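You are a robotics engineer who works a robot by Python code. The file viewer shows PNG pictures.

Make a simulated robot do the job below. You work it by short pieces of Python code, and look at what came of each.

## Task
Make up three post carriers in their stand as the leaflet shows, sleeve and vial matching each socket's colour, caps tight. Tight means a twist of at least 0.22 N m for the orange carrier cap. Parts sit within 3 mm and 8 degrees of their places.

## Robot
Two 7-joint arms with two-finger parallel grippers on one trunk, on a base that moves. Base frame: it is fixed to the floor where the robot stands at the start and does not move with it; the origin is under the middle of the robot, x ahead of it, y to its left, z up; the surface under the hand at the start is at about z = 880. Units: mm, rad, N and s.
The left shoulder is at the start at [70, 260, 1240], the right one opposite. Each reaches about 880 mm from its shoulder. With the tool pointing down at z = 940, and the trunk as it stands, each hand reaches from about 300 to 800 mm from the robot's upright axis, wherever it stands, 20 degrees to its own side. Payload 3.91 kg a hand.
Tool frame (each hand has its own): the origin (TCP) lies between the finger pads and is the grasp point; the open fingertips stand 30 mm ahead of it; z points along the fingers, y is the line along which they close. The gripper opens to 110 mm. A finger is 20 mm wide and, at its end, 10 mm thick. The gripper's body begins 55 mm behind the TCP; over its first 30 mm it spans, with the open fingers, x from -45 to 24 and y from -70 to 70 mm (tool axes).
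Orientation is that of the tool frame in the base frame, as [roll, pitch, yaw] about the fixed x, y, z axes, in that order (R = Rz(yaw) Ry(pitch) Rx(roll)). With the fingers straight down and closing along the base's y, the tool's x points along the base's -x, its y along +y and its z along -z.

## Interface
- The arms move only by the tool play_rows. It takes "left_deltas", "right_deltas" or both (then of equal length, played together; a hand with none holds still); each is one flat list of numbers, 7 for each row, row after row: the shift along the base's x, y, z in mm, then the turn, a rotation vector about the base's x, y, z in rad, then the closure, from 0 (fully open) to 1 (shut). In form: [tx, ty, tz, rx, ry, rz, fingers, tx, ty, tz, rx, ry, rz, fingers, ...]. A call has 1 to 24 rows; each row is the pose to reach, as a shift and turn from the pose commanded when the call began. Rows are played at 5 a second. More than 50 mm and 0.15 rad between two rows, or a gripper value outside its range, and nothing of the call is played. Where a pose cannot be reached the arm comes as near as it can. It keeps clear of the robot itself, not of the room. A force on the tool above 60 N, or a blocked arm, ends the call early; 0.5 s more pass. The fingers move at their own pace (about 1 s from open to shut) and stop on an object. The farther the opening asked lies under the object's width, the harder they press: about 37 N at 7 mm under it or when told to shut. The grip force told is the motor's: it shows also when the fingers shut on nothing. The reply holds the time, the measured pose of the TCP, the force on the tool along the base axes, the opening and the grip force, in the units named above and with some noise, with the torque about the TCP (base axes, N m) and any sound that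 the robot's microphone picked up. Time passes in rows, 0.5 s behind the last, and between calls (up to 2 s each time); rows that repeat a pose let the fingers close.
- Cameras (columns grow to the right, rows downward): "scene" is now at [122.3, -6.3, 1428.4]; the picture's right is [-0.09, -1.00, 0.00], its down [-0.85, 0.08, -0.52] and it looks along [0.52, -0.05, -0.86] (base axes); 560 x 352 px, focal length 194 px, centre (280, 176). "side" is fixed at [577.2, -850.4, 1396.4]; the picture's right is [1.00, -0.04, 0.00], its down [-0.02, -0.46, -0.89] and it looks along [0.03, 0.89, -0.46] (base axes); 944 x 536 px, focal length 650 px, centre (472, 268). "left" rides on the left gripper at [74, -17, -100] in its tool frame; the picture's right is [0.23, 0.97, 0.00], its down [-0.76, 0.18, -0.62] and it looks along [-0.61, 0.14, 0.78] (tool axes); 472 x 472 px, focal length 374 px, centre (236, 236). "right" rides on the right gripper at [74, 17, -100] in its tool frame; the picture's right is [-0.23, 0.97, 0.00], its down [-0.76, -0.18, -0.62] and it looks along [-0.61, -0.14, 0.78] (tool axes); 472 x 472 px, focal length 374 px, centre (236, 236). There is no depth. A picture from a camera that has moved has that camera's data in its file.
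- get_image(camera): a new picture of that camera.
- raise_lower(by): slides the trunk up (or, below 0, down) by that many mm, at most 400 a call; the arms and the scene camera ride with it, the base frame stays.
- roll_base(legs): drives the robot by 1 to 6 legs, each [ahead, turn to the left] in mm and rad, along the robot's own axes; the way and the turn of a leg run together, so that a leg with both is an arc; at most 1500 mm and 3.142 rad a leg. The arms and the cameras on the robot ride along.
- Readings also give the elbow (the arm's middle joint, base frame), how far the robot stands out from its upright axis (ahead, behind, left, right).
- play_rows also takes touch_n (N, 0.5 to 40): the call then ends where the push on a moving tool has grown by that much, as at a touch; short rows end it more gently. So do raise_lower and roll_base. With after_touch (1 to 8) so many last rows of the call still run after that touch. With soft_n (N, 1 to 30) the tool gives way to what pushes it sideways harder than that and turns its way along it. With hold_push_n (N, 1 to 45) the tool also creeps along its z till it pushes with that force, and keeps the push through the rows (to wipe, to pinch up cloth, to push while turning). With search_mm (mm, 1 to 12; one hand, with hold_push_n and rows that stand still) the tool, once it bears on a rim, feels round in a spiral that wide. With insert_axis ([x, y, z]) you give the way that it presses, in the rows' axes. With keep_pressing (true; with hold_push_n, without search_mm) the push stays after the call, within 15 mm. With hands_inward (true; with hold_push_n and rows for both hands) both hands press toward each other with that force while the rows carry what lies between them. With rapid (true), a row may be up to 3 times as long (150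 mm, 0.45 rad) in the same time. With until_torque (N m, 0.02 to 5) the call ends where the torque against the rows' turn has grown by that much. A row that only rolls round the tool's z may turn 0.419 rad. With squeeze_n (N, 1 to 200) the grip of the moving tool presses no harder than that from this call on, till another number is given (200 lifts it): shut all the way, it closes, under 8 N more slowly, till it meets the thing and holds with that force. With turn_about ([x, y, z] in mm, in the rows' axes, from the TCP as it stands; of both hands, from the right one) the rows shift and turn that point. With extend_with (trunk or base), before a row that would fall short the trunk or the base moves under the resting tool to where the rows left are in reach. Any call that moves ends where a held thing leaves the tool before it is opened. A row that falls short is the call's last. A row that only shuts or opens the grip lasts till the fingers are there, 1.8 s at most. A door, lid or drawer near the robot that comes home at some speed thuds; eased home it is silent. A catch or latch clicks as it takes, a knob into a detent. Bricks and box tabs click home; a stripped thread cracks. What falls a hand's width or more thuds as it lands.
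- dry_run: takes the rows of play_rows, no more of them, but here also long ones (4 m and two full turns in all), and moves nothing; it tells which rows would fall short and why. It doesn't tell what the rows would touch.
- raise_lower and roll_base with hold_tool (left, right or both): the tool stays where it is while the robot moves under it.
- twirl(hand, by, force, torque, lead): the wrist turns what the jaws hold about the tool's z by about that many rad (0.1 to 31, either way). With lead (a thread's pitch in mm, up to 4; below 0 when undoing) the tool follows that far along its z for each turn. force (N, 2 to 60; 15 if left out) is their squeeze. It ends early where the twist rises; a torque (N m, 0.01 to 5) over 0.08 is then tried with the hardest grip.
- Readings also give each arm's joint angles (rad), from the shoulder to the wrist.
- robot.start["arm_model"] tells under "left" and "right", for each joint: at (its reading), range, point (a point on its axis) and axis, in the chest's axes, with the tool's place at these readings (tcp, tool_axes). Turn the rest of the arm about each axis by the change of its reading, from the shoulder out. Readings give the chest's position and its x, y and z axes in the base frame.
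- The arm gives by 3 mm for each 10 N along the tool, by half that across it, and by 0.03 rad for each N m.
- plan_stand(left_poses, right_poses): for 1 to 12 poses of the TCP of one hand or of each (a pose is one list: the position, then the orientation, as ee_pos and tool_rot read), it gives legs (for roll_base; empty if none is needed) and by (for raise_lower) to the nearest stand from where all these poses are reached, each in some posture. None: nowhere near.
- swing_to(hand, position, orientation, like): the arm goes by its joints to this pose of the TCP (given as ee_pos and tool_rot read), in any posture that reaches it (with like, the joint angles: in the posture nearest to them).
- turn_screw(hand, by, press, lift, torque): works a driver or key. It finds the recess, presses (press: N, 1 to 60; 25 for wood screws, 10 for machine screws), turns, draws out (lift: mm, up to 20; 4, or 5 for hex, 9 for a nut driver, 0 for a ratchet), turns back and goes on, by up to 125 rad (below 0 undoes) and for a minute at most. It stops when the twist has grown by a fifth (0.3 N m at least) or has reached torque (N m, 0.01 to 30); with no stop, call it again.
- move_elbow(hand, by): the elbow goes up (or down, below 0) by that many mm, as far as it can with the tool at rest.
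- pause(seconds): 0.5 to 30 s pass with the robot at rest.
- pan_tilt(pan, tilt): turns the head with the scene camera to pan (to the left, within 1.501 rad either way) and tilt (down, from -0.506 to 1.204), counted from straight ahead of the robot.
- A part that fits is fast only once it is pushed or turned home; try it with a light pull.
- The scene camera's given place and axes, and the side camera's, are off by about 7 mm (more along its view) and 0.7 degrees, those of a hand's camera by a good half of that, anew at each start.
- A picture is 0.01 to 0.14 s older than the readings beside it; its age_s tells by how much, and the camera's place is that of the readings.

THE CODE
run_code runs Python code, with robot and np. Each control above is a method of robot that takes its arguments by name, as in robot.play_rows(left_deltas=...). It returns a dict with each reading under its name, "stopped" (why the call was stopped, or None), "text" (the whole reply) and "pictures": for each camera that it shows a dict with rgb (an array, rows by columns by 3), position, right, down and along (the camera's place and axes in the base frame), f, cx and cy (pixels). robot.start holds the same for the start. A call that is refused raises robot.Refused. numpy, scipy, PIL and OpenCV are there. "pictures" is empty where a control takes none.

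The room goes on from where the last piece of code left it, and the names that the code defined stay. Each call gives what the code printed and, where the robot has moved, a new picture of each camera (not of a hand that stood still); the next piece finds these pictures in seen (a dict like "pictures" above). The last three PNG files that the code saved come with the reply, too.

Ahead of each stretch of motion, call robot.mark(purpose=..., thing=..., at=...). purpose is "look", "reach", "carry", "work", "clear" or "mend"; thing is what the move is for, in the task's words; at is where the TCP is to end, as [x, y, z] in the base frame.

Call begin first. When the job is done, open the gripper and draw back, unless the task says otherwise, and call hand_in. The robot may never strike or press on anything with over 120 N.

Request:
begin()

```text
The code runs in /workdir/runs/start0.
clock: 0.0
left_ee_pos: [581.6, 275.6, 1140.5]
left_tool_rot: [3.141, 0.001, -3.141]
left_contact_force: [-0.9, -0.2, 0.1]
left_wrist_torque: [-0.01, -0.01, -0.06]
left_width: 110.3
left_gripper_force: 0.1
left_joint angles: [2.107, 0.473, -2.011, 1.443, -1.459, 0.49, 2.464]
left_elbow: [379.6, 406.3, 1406.1]
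right_ee_pos: [351.4, -162.0, 1183.7]
right_tool_rot: [3.14, 0.003, -3.141]
right_contact_force: [-0.4, 1.0, -0.1]
right_wrist_torque: [0.01, -0.01, 0.02]
right_width: 110.2
right_gripper_force: 0.1
right_joint angles: [2.3, 0.494, -1.625, 2.37, -1.276, 0.649, -2.752]
right_elbow: [330.1, -413.4, 1470.3]
trunk travel left (down, up): [-750.0, 190.0]
robot x, y, heading: [-0.5, -0.5, 0.001]
stands out: [635.0, 284.0, 489.0, 476.0]
chest position: [0.3, 0.2, 1240.0]
chest axes: [[1.0, 0.0, -0.0002], [0.0, 1.0, 0.0], [0.0002, 0.0, 1.0]]
head pan, tilt: [-0.087, 1.026]
at 0 s; pictures: scene, right, left, side
```

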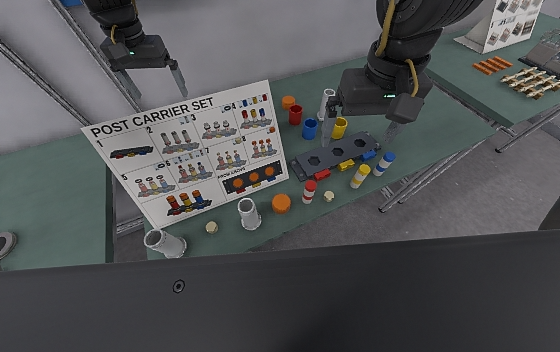

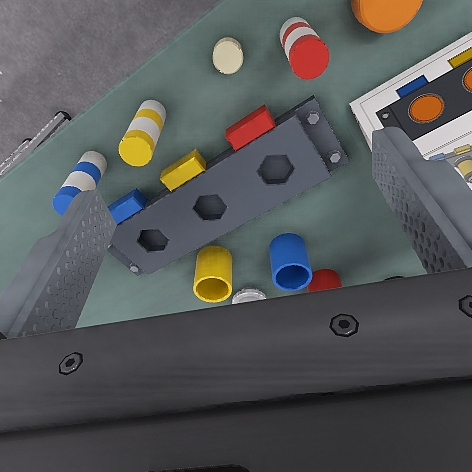

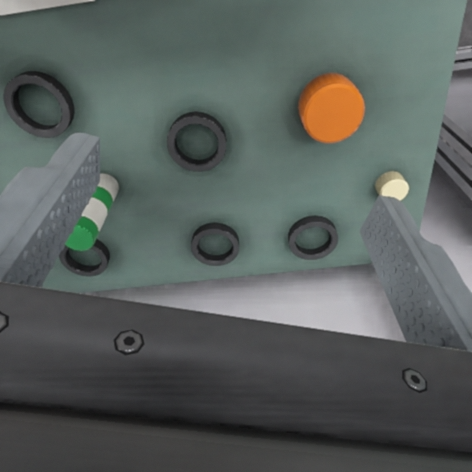

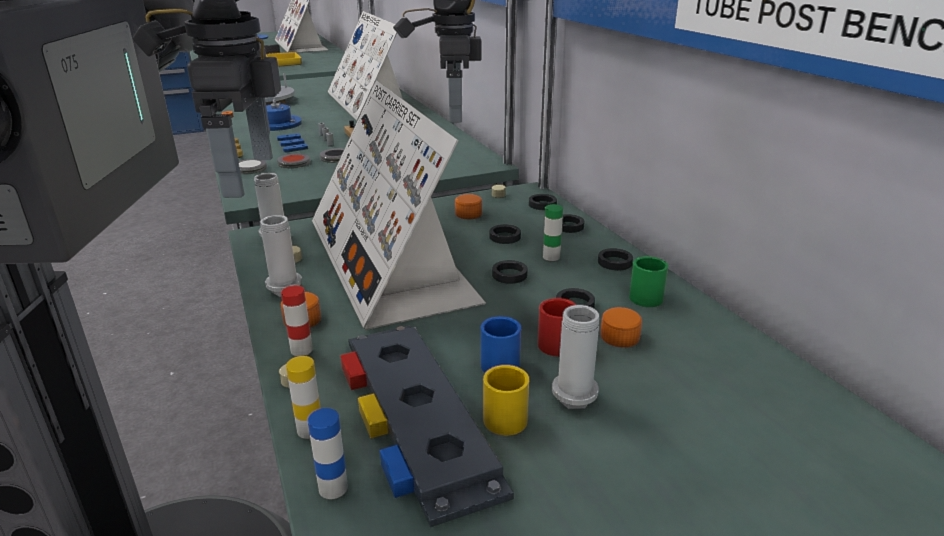

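```python
from PIL import Image
import os, json
print(os.getcwd())
st=robot.start
print(st.keys())
for k,v in st['pictures'].items():
    print(k,{a:(b if a!='rgb' else b.shape) for a,b in v.items()})
print(json.dumps(st['arm_model'],default=lambda o:o.tolist() if hasattr(o,'tolist') else str(o)))
def crop(p,box,s,name):
    im=Image.fromarray(p['rgb'] if isinstance(p,dict) else p).crop(box)
    im=im.resize((int(im.width*s),int(im.height*s)),Image.LANCZOS); im.save(name); return im
crop(st['pictures']['scene'],(70,70,300,240),5,'a.png')
crop(st['pictures']['side'],(220,70,700,536),2.5,'b.png')
```

```text
/workdir/runs/start0
dict_keys(['stopped', 'text', 'clock', 'left_ee_pos', 'left_tool_rot', 'left_contact_force', 'left_wrist_torque', 'left_width', 'left_gripper_force', 'left_joint angles', 'left_elbow', 'right_ee_pos', 'right_tool_rot', 'right_contact_force', 'right_wrist_torque', 'right_width', 'right_gripper_force', 'right_joint angles', 'right_elbow', 'trunk travel left (down, up)', 'robot x, y, heading', 'stands out', 'chest position', 'chest axes', 'head pan, tilt', 'pictures', 'arm_model'])
scene {'position': array([ 122.3,   -6.3, 1428.4]), 'right': array([-0.088 , -0.9961,  0.    ]), 'down': array([-0.8519,  0.0752, -0.5182]), 'along': array([ 0.5162, -0.0456, -0.8552]), 'f': 194.5, 'cx': 280.0, 'cy': 176.0, 'age_s': 0.075, 'rgb': (352, 560, 3)}
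right {'position': array([ 276.4, -146.5, 1285.1]), 'right': array([0.2277, 0.9737, 0.002 ]), 'down': array([ 0.7613, -0.1794,  0.6232]), 'along': array([ 0.6071, -0.1404, -0.7821]), 'f': 374.5, 'cx': 236.0, 'cy': 236.0, 'age_s': 0.085, 'rgb': (472, 472, 3)}
left {'position': array([ 508.2,  260.6, 1241.8]), 'right': array([-0.2266,  0.974 , -0.0026]), 'down': array([0.7617, 0.1789, 0.6228]), 'along': array([ 0.607 ,  0.1392, -0.7824]), 'f': 374.5, 'cx': 236.0, 'cy': 236.0, 'age_s': 0.091, 'rgb': (472, 472, 3)}
side {'position': array([ 577.2, -850.4, 1396.4]), 'right': array([ 0.9993, -0.0366,  0.    ]), 'down': array([-0.017 , -0.464 , -0.8857]), 'along': array([ 0.0324,  0.8851, -0.4643]), 'f': 650.0, 'cx': 472.0, 'cy': 268.0, 'age_s': 0.078, 'rgb': (536, 944, 3)}
{"left": {"at": [2.10609, 0.47229, -2.01079, 1.44374, -1.45997, 0.48974, 2.46388], "range": [[-1.15192, 2.96706], [-0.40143, 2.56563], [-2.56563, 2.56563], [0.03491, 2.51327], [-1.46608, 1.46608], [-2.00713, 2.00713], [-3.00197, 3.00197]], "point": [[69.8, 187.8, 0.1], [69.8, 260.1, 0.1], [156.7, 311.8, 51.7], [377.3, 407.3, 167.2], [552.7, 252.4, 159.2], [581.1, 275.2, 90.8], [581.1, 275.2, 35.8]], "axis": [[0.0, -1.0, 0.0], [-0.5102, 0.0, 0.86], [-0.7659, -0.455, -0.4544], [0.295, 0.3793, -0.877], [-0.6873, -0.5534, -0.4705], [-0.627, 0.779, -0.0002], [-0.0002, 0.0001, 1.0]], "slides": [false, false, false, false, false, false, false], "tcp": [581.1, 275.2, -99.2], "tool_axes": [[-1.0, 0.0, -0.0002], [0.0, 1.0, -0.0001], [0.0002, -0.0001, -1.0]]}, "right": {"at": [2.30104, 0.4934, -1.62525, 2.37068, -1.27549, 0.64944, -2.75204], "range": [[-1.15192, 2.96706], [-0.40143, 2.56563], [-2.56563, 2.56563], [0.03491, 2.51327], [-1.46608, 1.46608], [-2.00713, 2.00713], [-3.00197, 3.00197]], "point": [[69.8, -187.8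, 0.1], [69.8, -260.2, 0.1], [144.3, -313.9, 66.8], [330.1, -412.1, 231.0], [306.5, -181.7, 196.4], [350.0, -163.8, 134.8], [350.1, -163.7, 79.8]], "axis": [[0.0, -1.0, 0.0], [0.6672, 0.0, -0.7449], [0.6561, -0.4736, 0.5876], [-0.647, 0.048, 0.761], [0.7358, 0.3009, 0.6066], [-0.3795, 0.9252, 0.0015], [0.0016, 0.0022, -1.0]], "slides": [false, false, false, false, false, false, false], "tcp": [350.3, -163.4, -55.2], "tool_axes": [[-1.0, 0.0002, -0.0016], [0.0002, 1.0, 0.0022], [0.0016, 0.0022, -1.0]]}}
at 0 s; pictures: a.png, b.png
```

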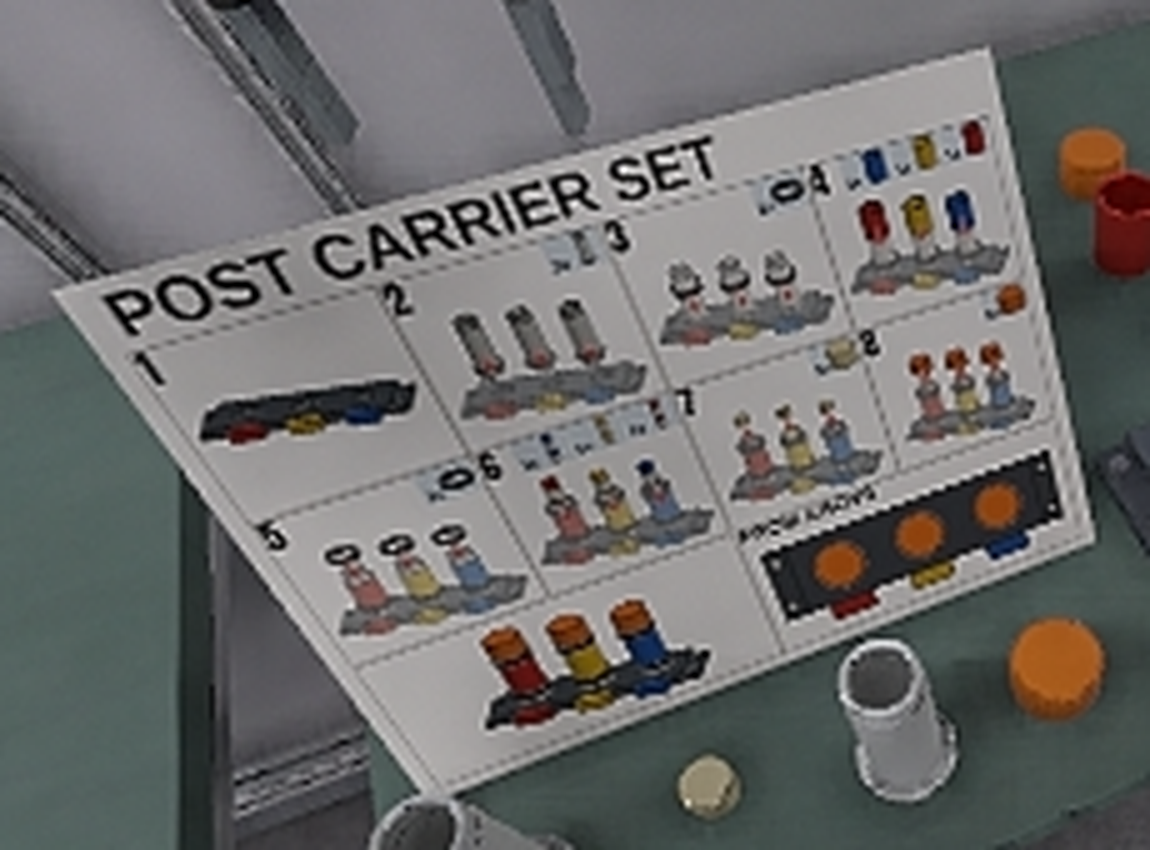

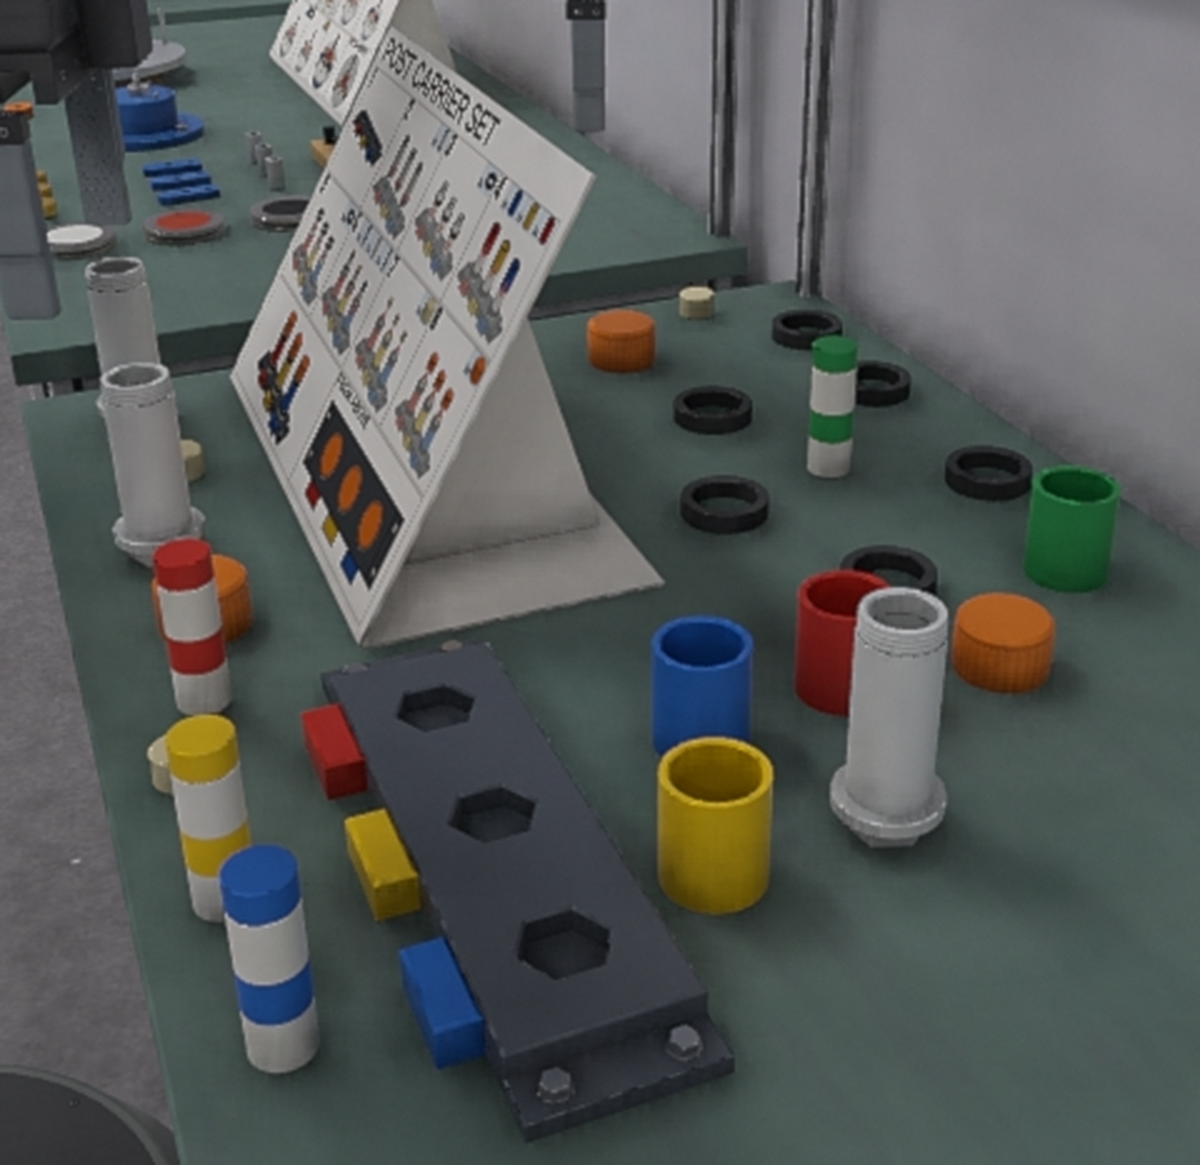

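```python
import cv2
def grab(cam,n=1):
    ps=[]
    for i in range(n):
        r=robot.get_image(camera=cam)
        ps.append(r['pictures'][cam])
    p=dict(ps[-1]); 
    p['rgbf']=np.mean([q['rgb'].astype(float) for q in ps],0)
    p['rgb']=np.clip(p['rgbf']+0.5,0,255).astype(np.uint8)
    for k in ('position','right','down','along'):
        p[k]=np.mean([np.array(q[k],float) for q in ps],0)
    return p
import time
t=time.time()
S0={c:grab(c,8) for c in ('scene','side','left','right')}
print(time.time()-t)
r=robot.get_image(camera='scene'); print(r['text'])
def ray(p,u,v):
    d=np.array(p['along'])+np.array(p['right'])*(u-p['cx'])/p['f']+np.array(p['down'])*(v-p['cy'])/p['f']
    return np.array(p['position'],float),d/np.linalg.norm(d)
def onz(p,u,v,z):
    o,d=ray(p,u,v); return o+d*(z-o[2])/d[2]
def proj(p,X):
    X=np.asarray(X,float)-np.array(p['position'])
    a=X@np.array(p['along'])
    return np.stack([p['cx']+p['f']*(X@np.array(p['right']))/a,p['cy']+p['f']*(X@np.array(p['down']))/a],-1)
src=np.float32([[81,128],[268,79.5],[289.5,178],[157,229.5]])
dst=np.float32([[0,0],[1400,0],[1400,1000],[0,1000]])
H=cv2.getPerspectiveTransform(src-0.5,dst)
w=cv2.warpPerspective(S0['scene']['rgb'],H,(1400,1000),flags=cv2.INTER_CUBIC)
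Image.fromarray(w).save('a.png')
src=np.float32([[374,80],[458,141],[365,326],[312,221]])
H=cv2.getPerspectiveTransform(src-0.5,dst)
w=cv2.warpPerspective(S0['side']['rgb'],H,(1400,1000),flags=cv2.INTER_CUBIC)
Image.fromarray(w).save('b.png')
crop(S0['scene'],(130,70,420,270),5,'c.png')
```

```text
12.290443897247314
taken
at 0 s; pictures: a.png, b.png, c.png
```

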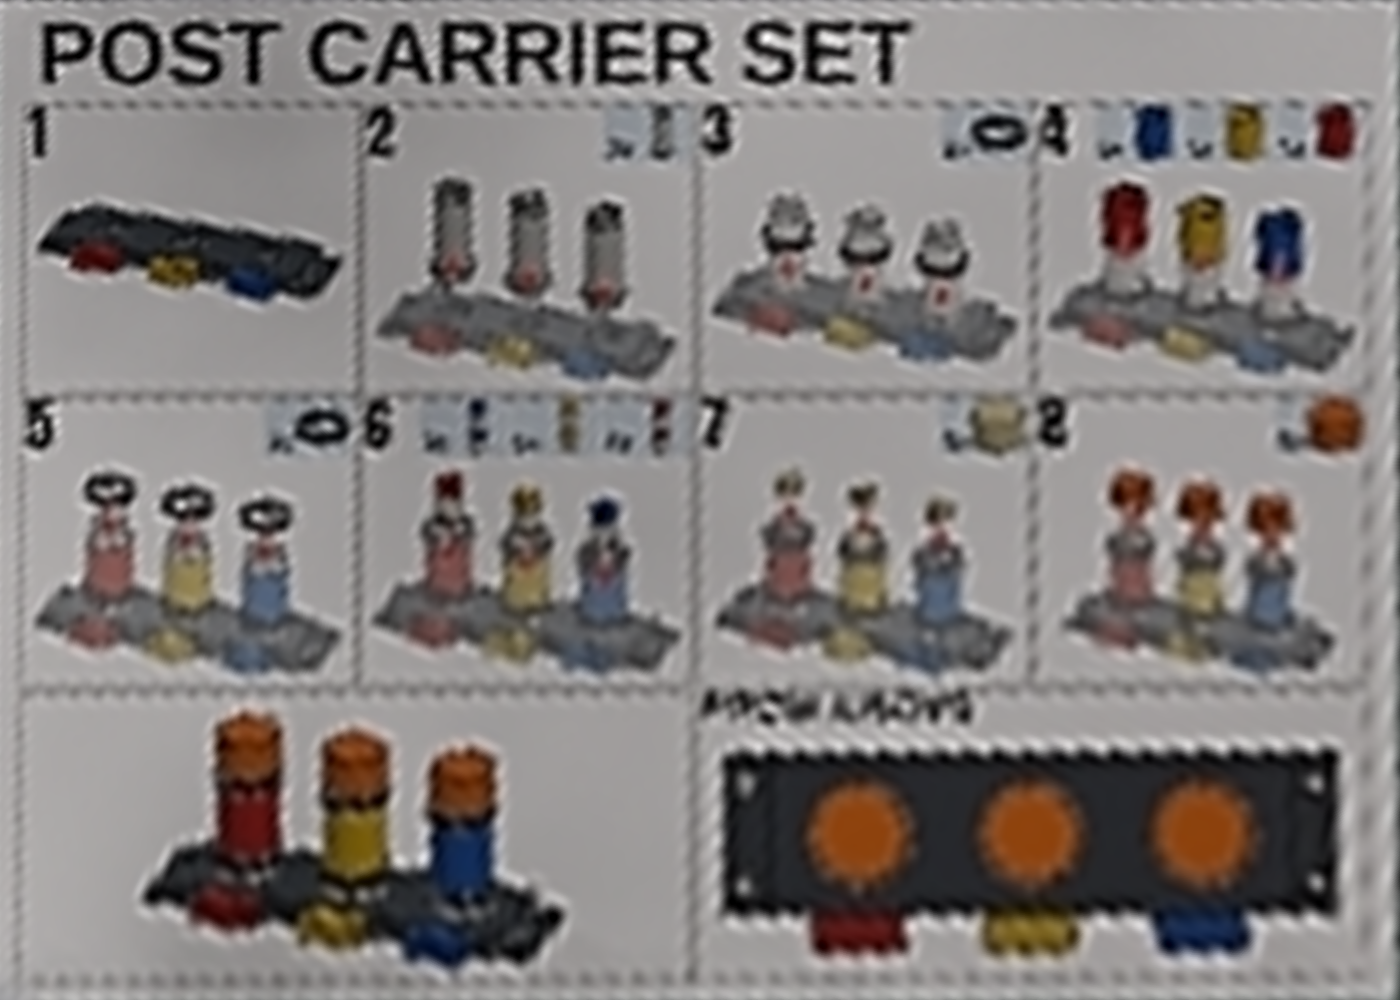

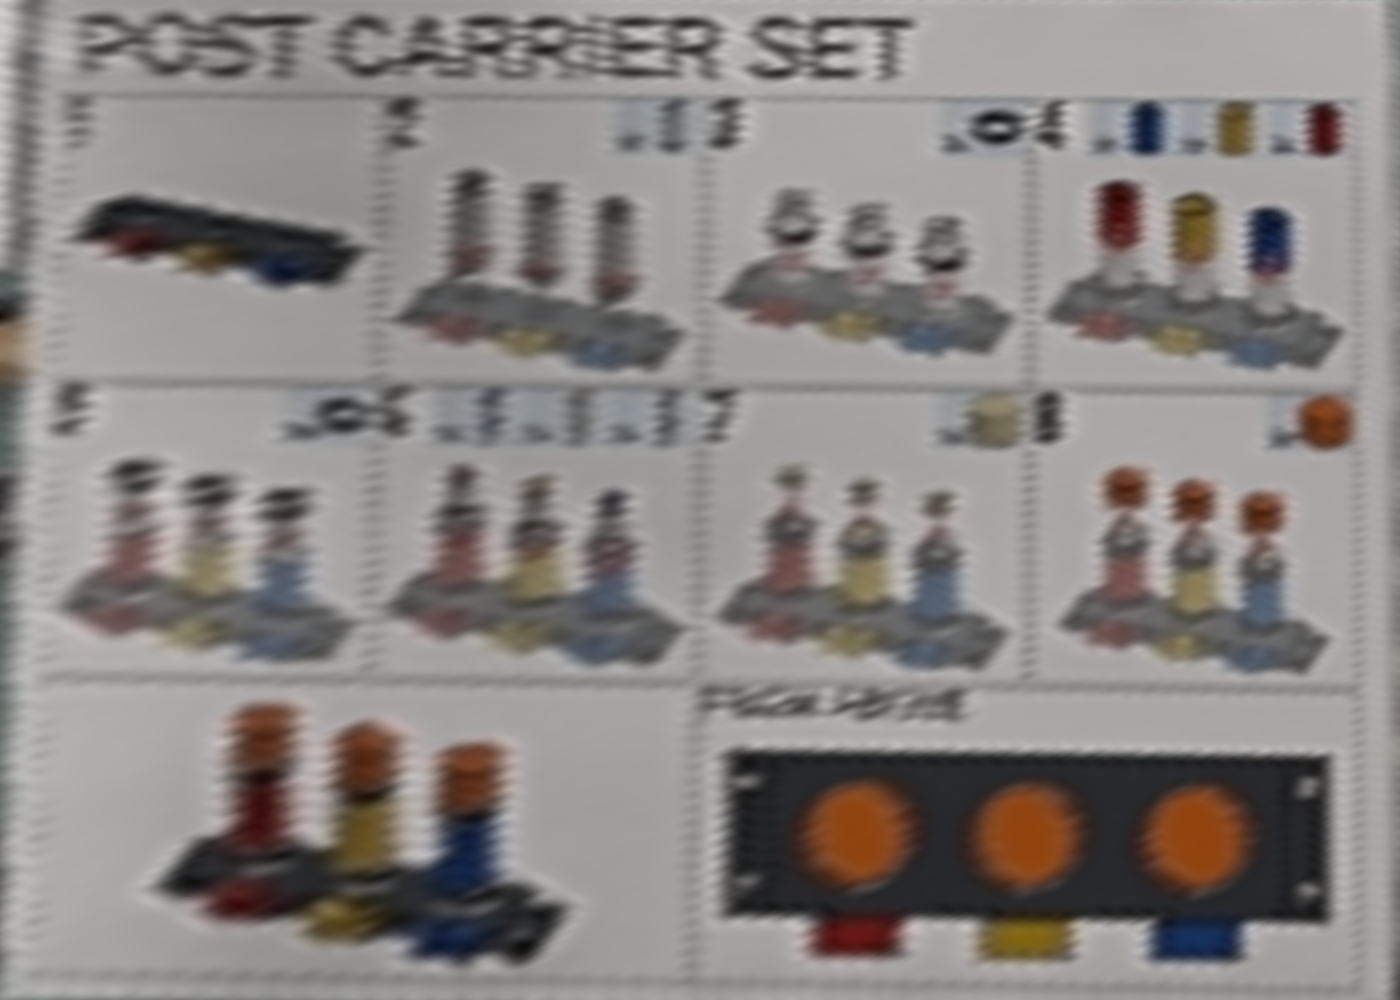

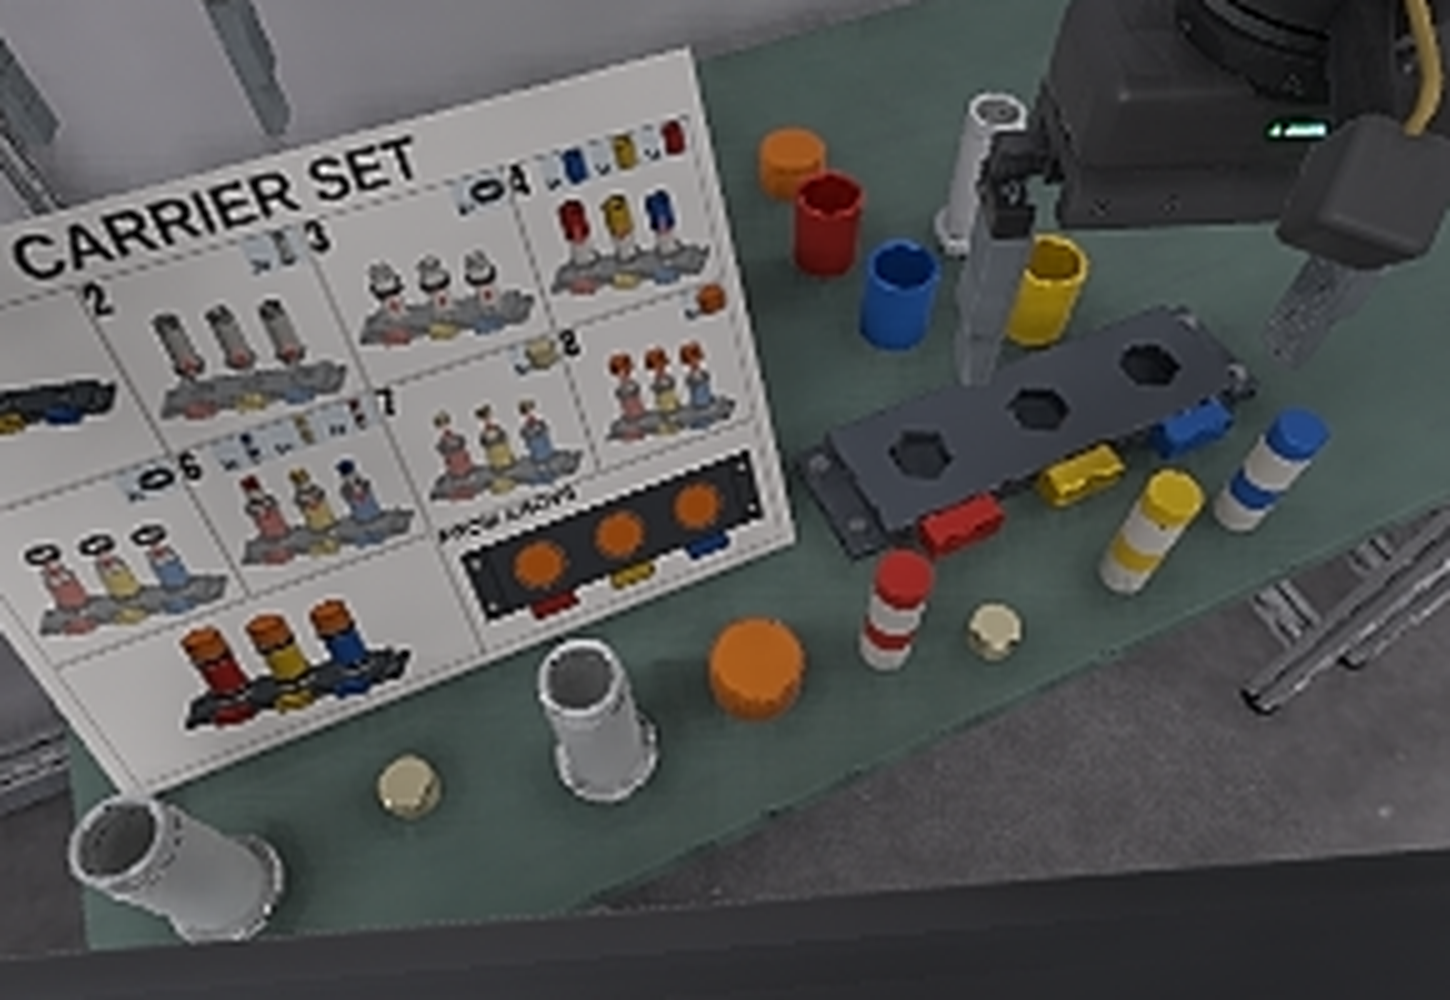

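```python
from PIL import ImageDraw
def view(p,box,s,name,step=20,gamma=1.0,draw=None):
    a=p['rgbf'] if 'rgbf' in p else p['rgb'].astype(float)
    a=(np.clip(a/255,0,1)**gamma*255).astype(np.uint8)
    im=Image.fromarray(a).crop(box)
    im=im.resize((int(im.width*s),int(im.height*s)),Image.BICUBIC)
    d=ImageDraw.Draw(im)
    for u in range((box[0]//step+1)*step,box[2],step):
        x=(u-box[0])*s; d.line([x,0,x,8],fill=(255,255,0)); d.text((x+2,8),str(u),fill=(255,255,0))
    for v in range((box[1]//step+1)*step,box[3],step):
        y=(v-box[1])*s; d.line([0,y,8,y],fill=(255,255,0)); d.text((10,y-5),str(v),fill=(255,255,0))
    if draw:
        for pts,col in draw:
            q=(proj(p,pts)-np.array(box[:2]))*s
            if q.ndim==1: q=q[None]
            if len(q)==1:
                x,y=q[0]; d.line([x-4,y,x+4,y],fill=col); d.line([x,y-4,x,y+4],fill=col)
            else:
                for x,y in q: d.ellipse([x-0.7,y-0.7,x+0.7,y+0.7],fill=col)
    im.save(name); return im
view(S0['side'],(240,260,540,536),5,'a.png',gamma=0.8)
view(S0['side'],(440,170,690,430),5,'b.png',gamma=0.8)
view(S0['right'],(40,0,440,320),4,'c.png',gamma=0.8)
```

```text
at 0 s; pictures: a.png, b.png, c.png
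```

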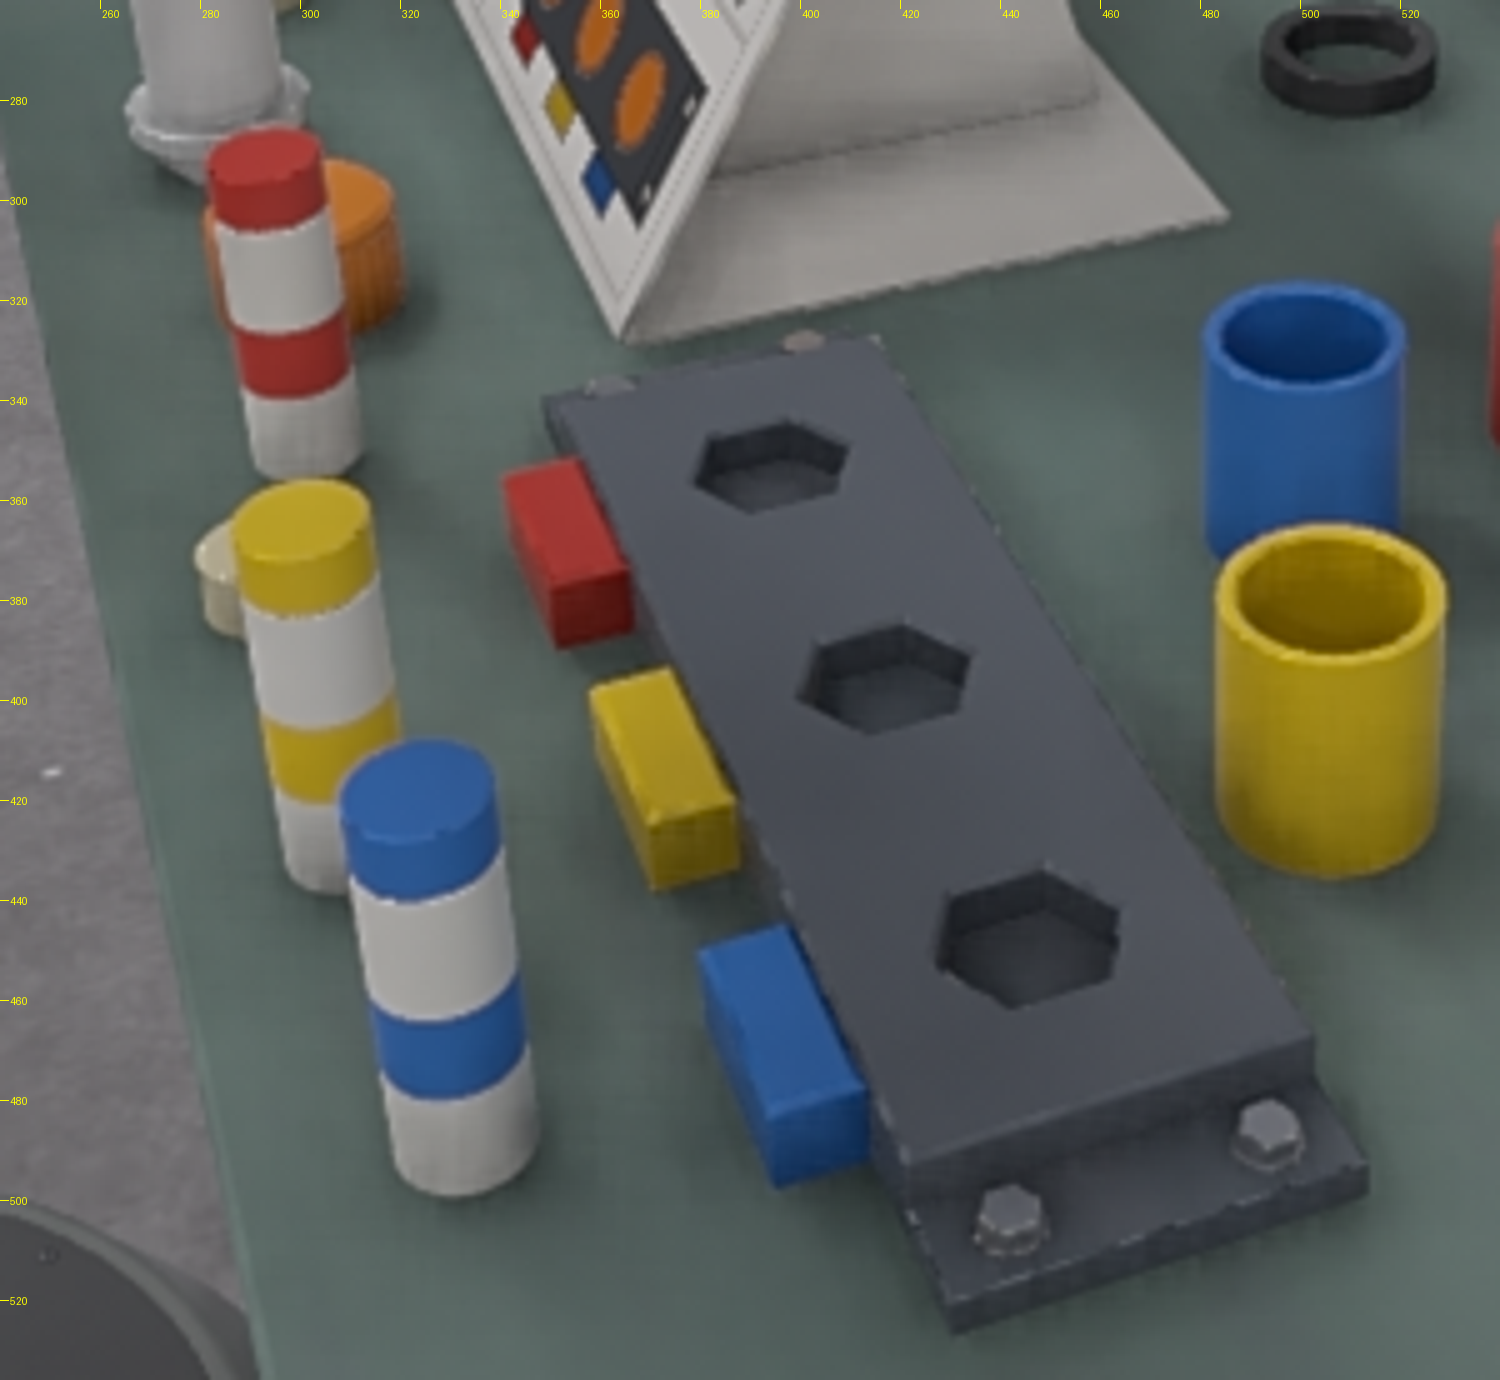

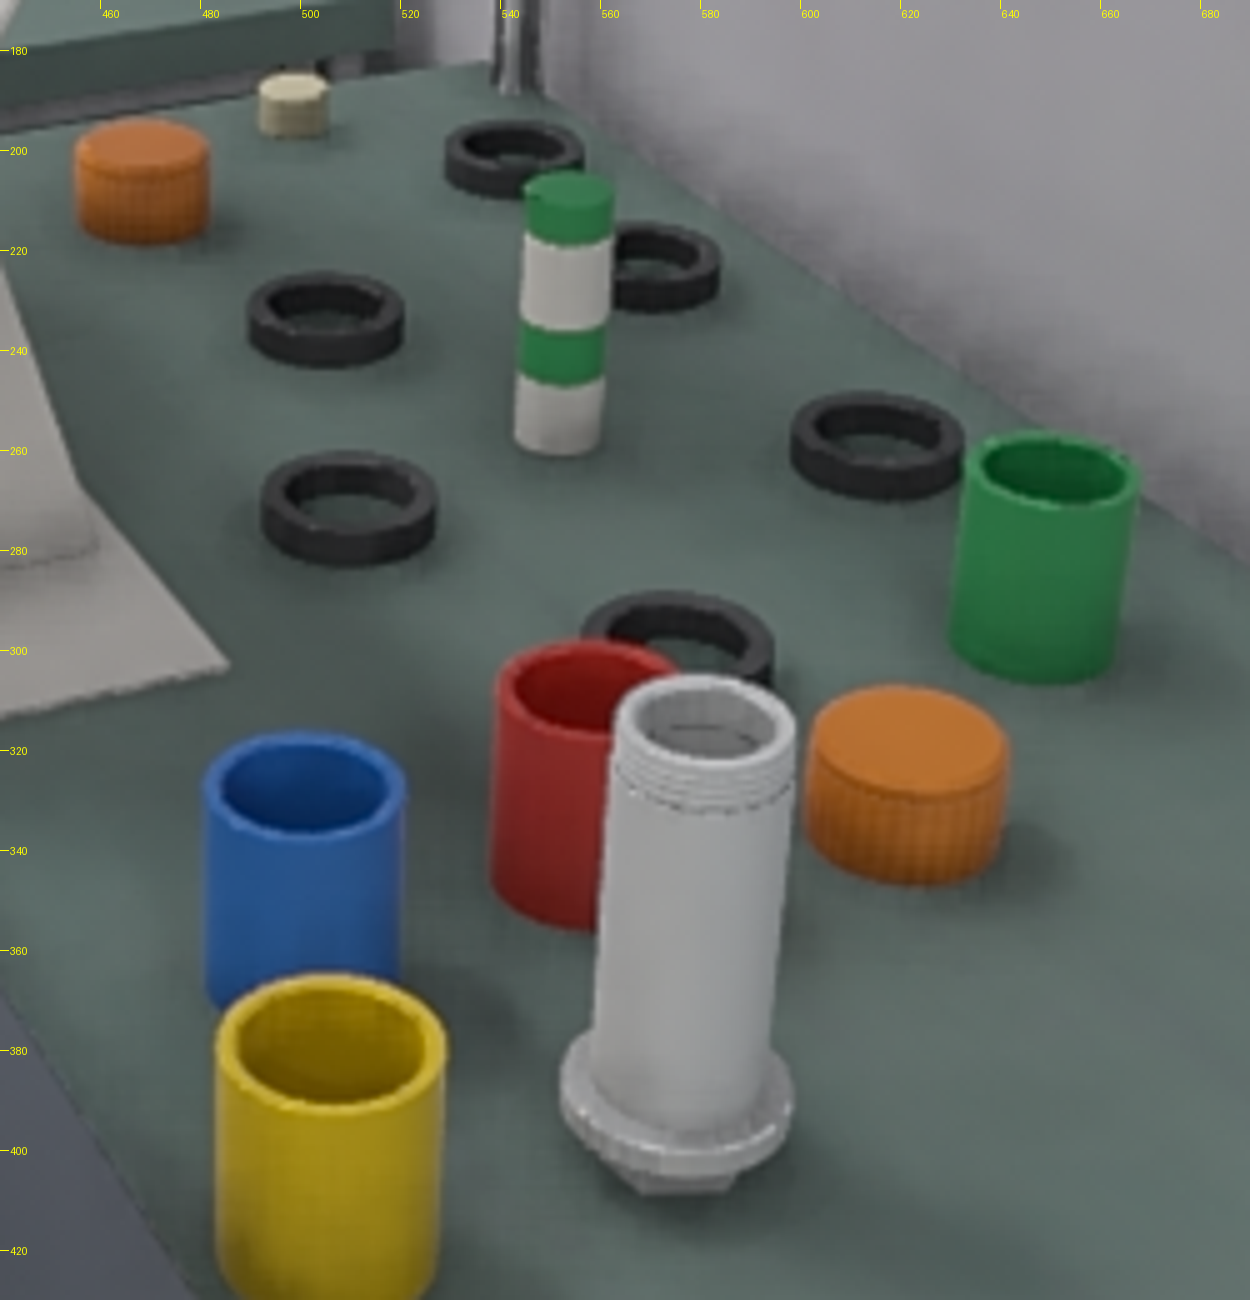

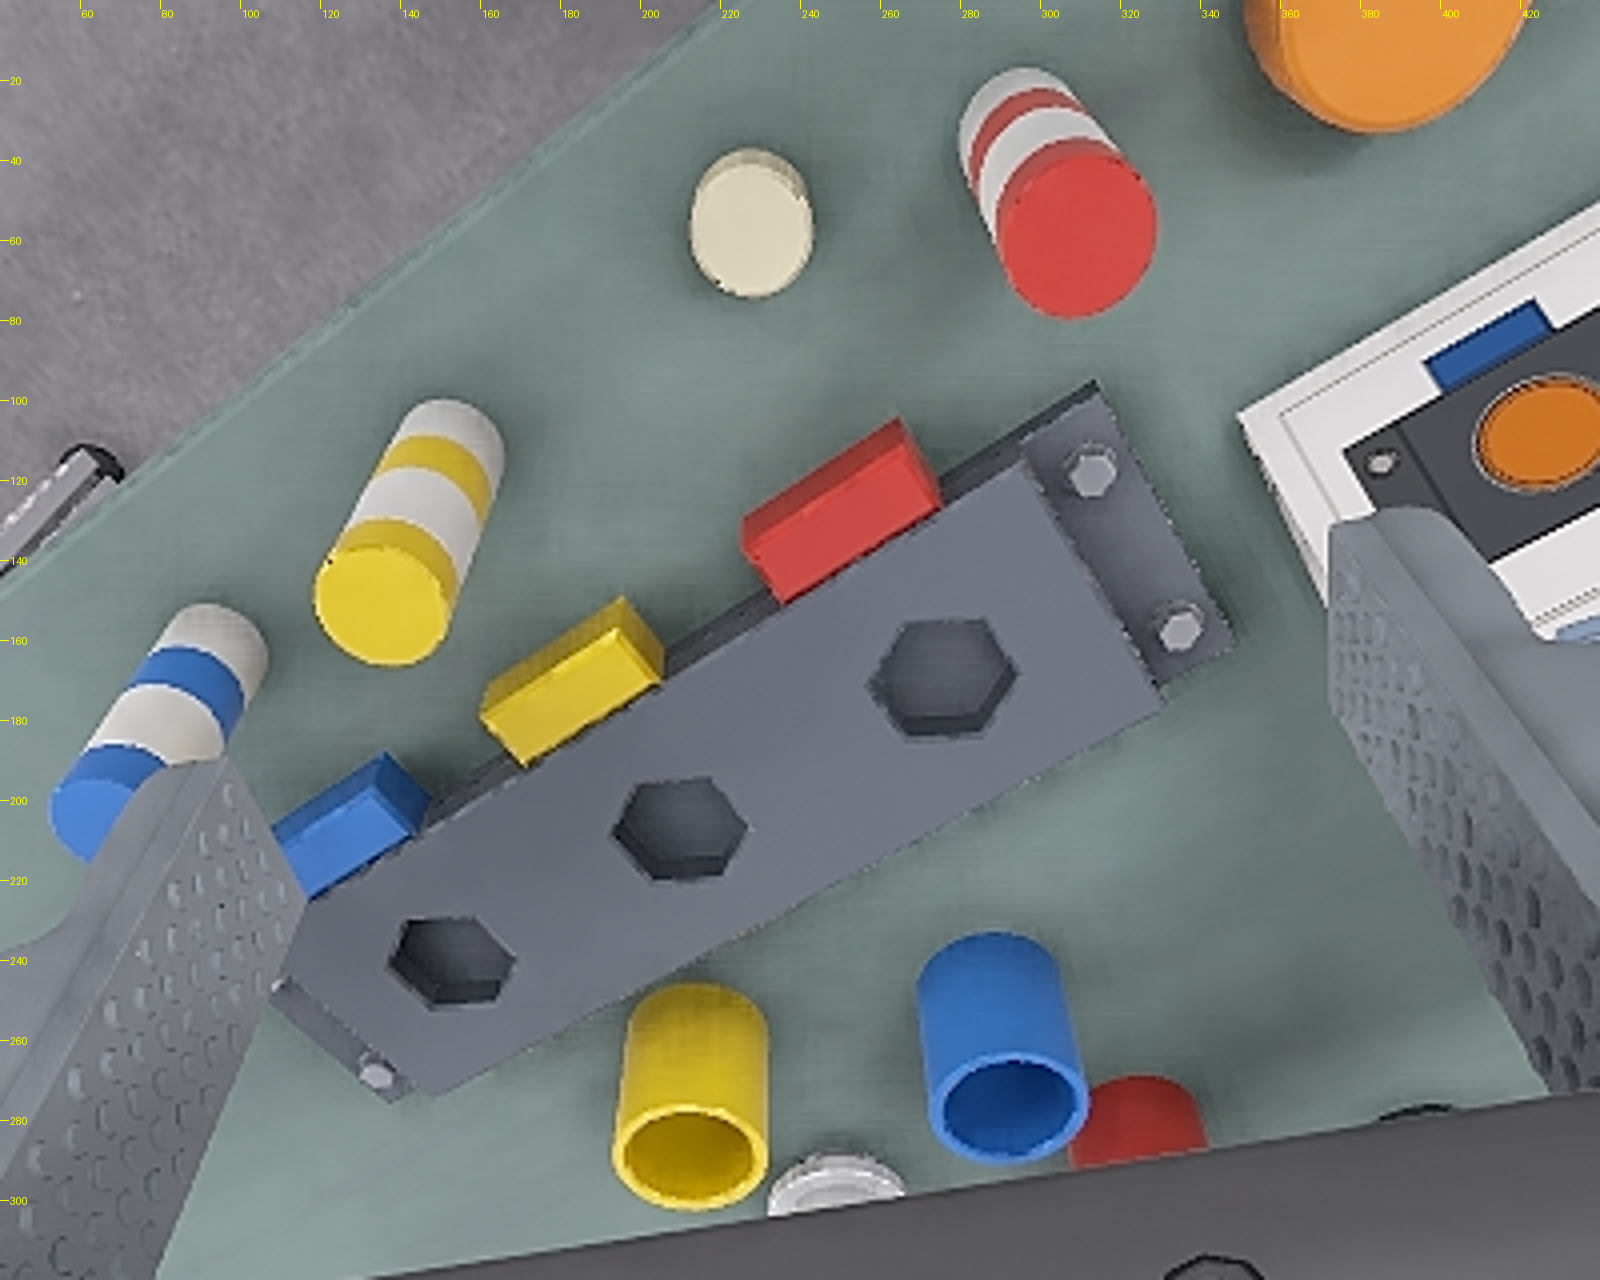

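```python
view(S0['left'],(0,0,472,310),3.4,'a.png',gamma=0.8)
view(S0['scene'],(265,80,410,220),10,'b.png',gamma=0.8,step=10)
view(S0['side'],(230,160,350,330),8,'c.png',gamma=0.9,step=10)
```

```text
at 0 s; pictures: a.png, b.png, c.png
```

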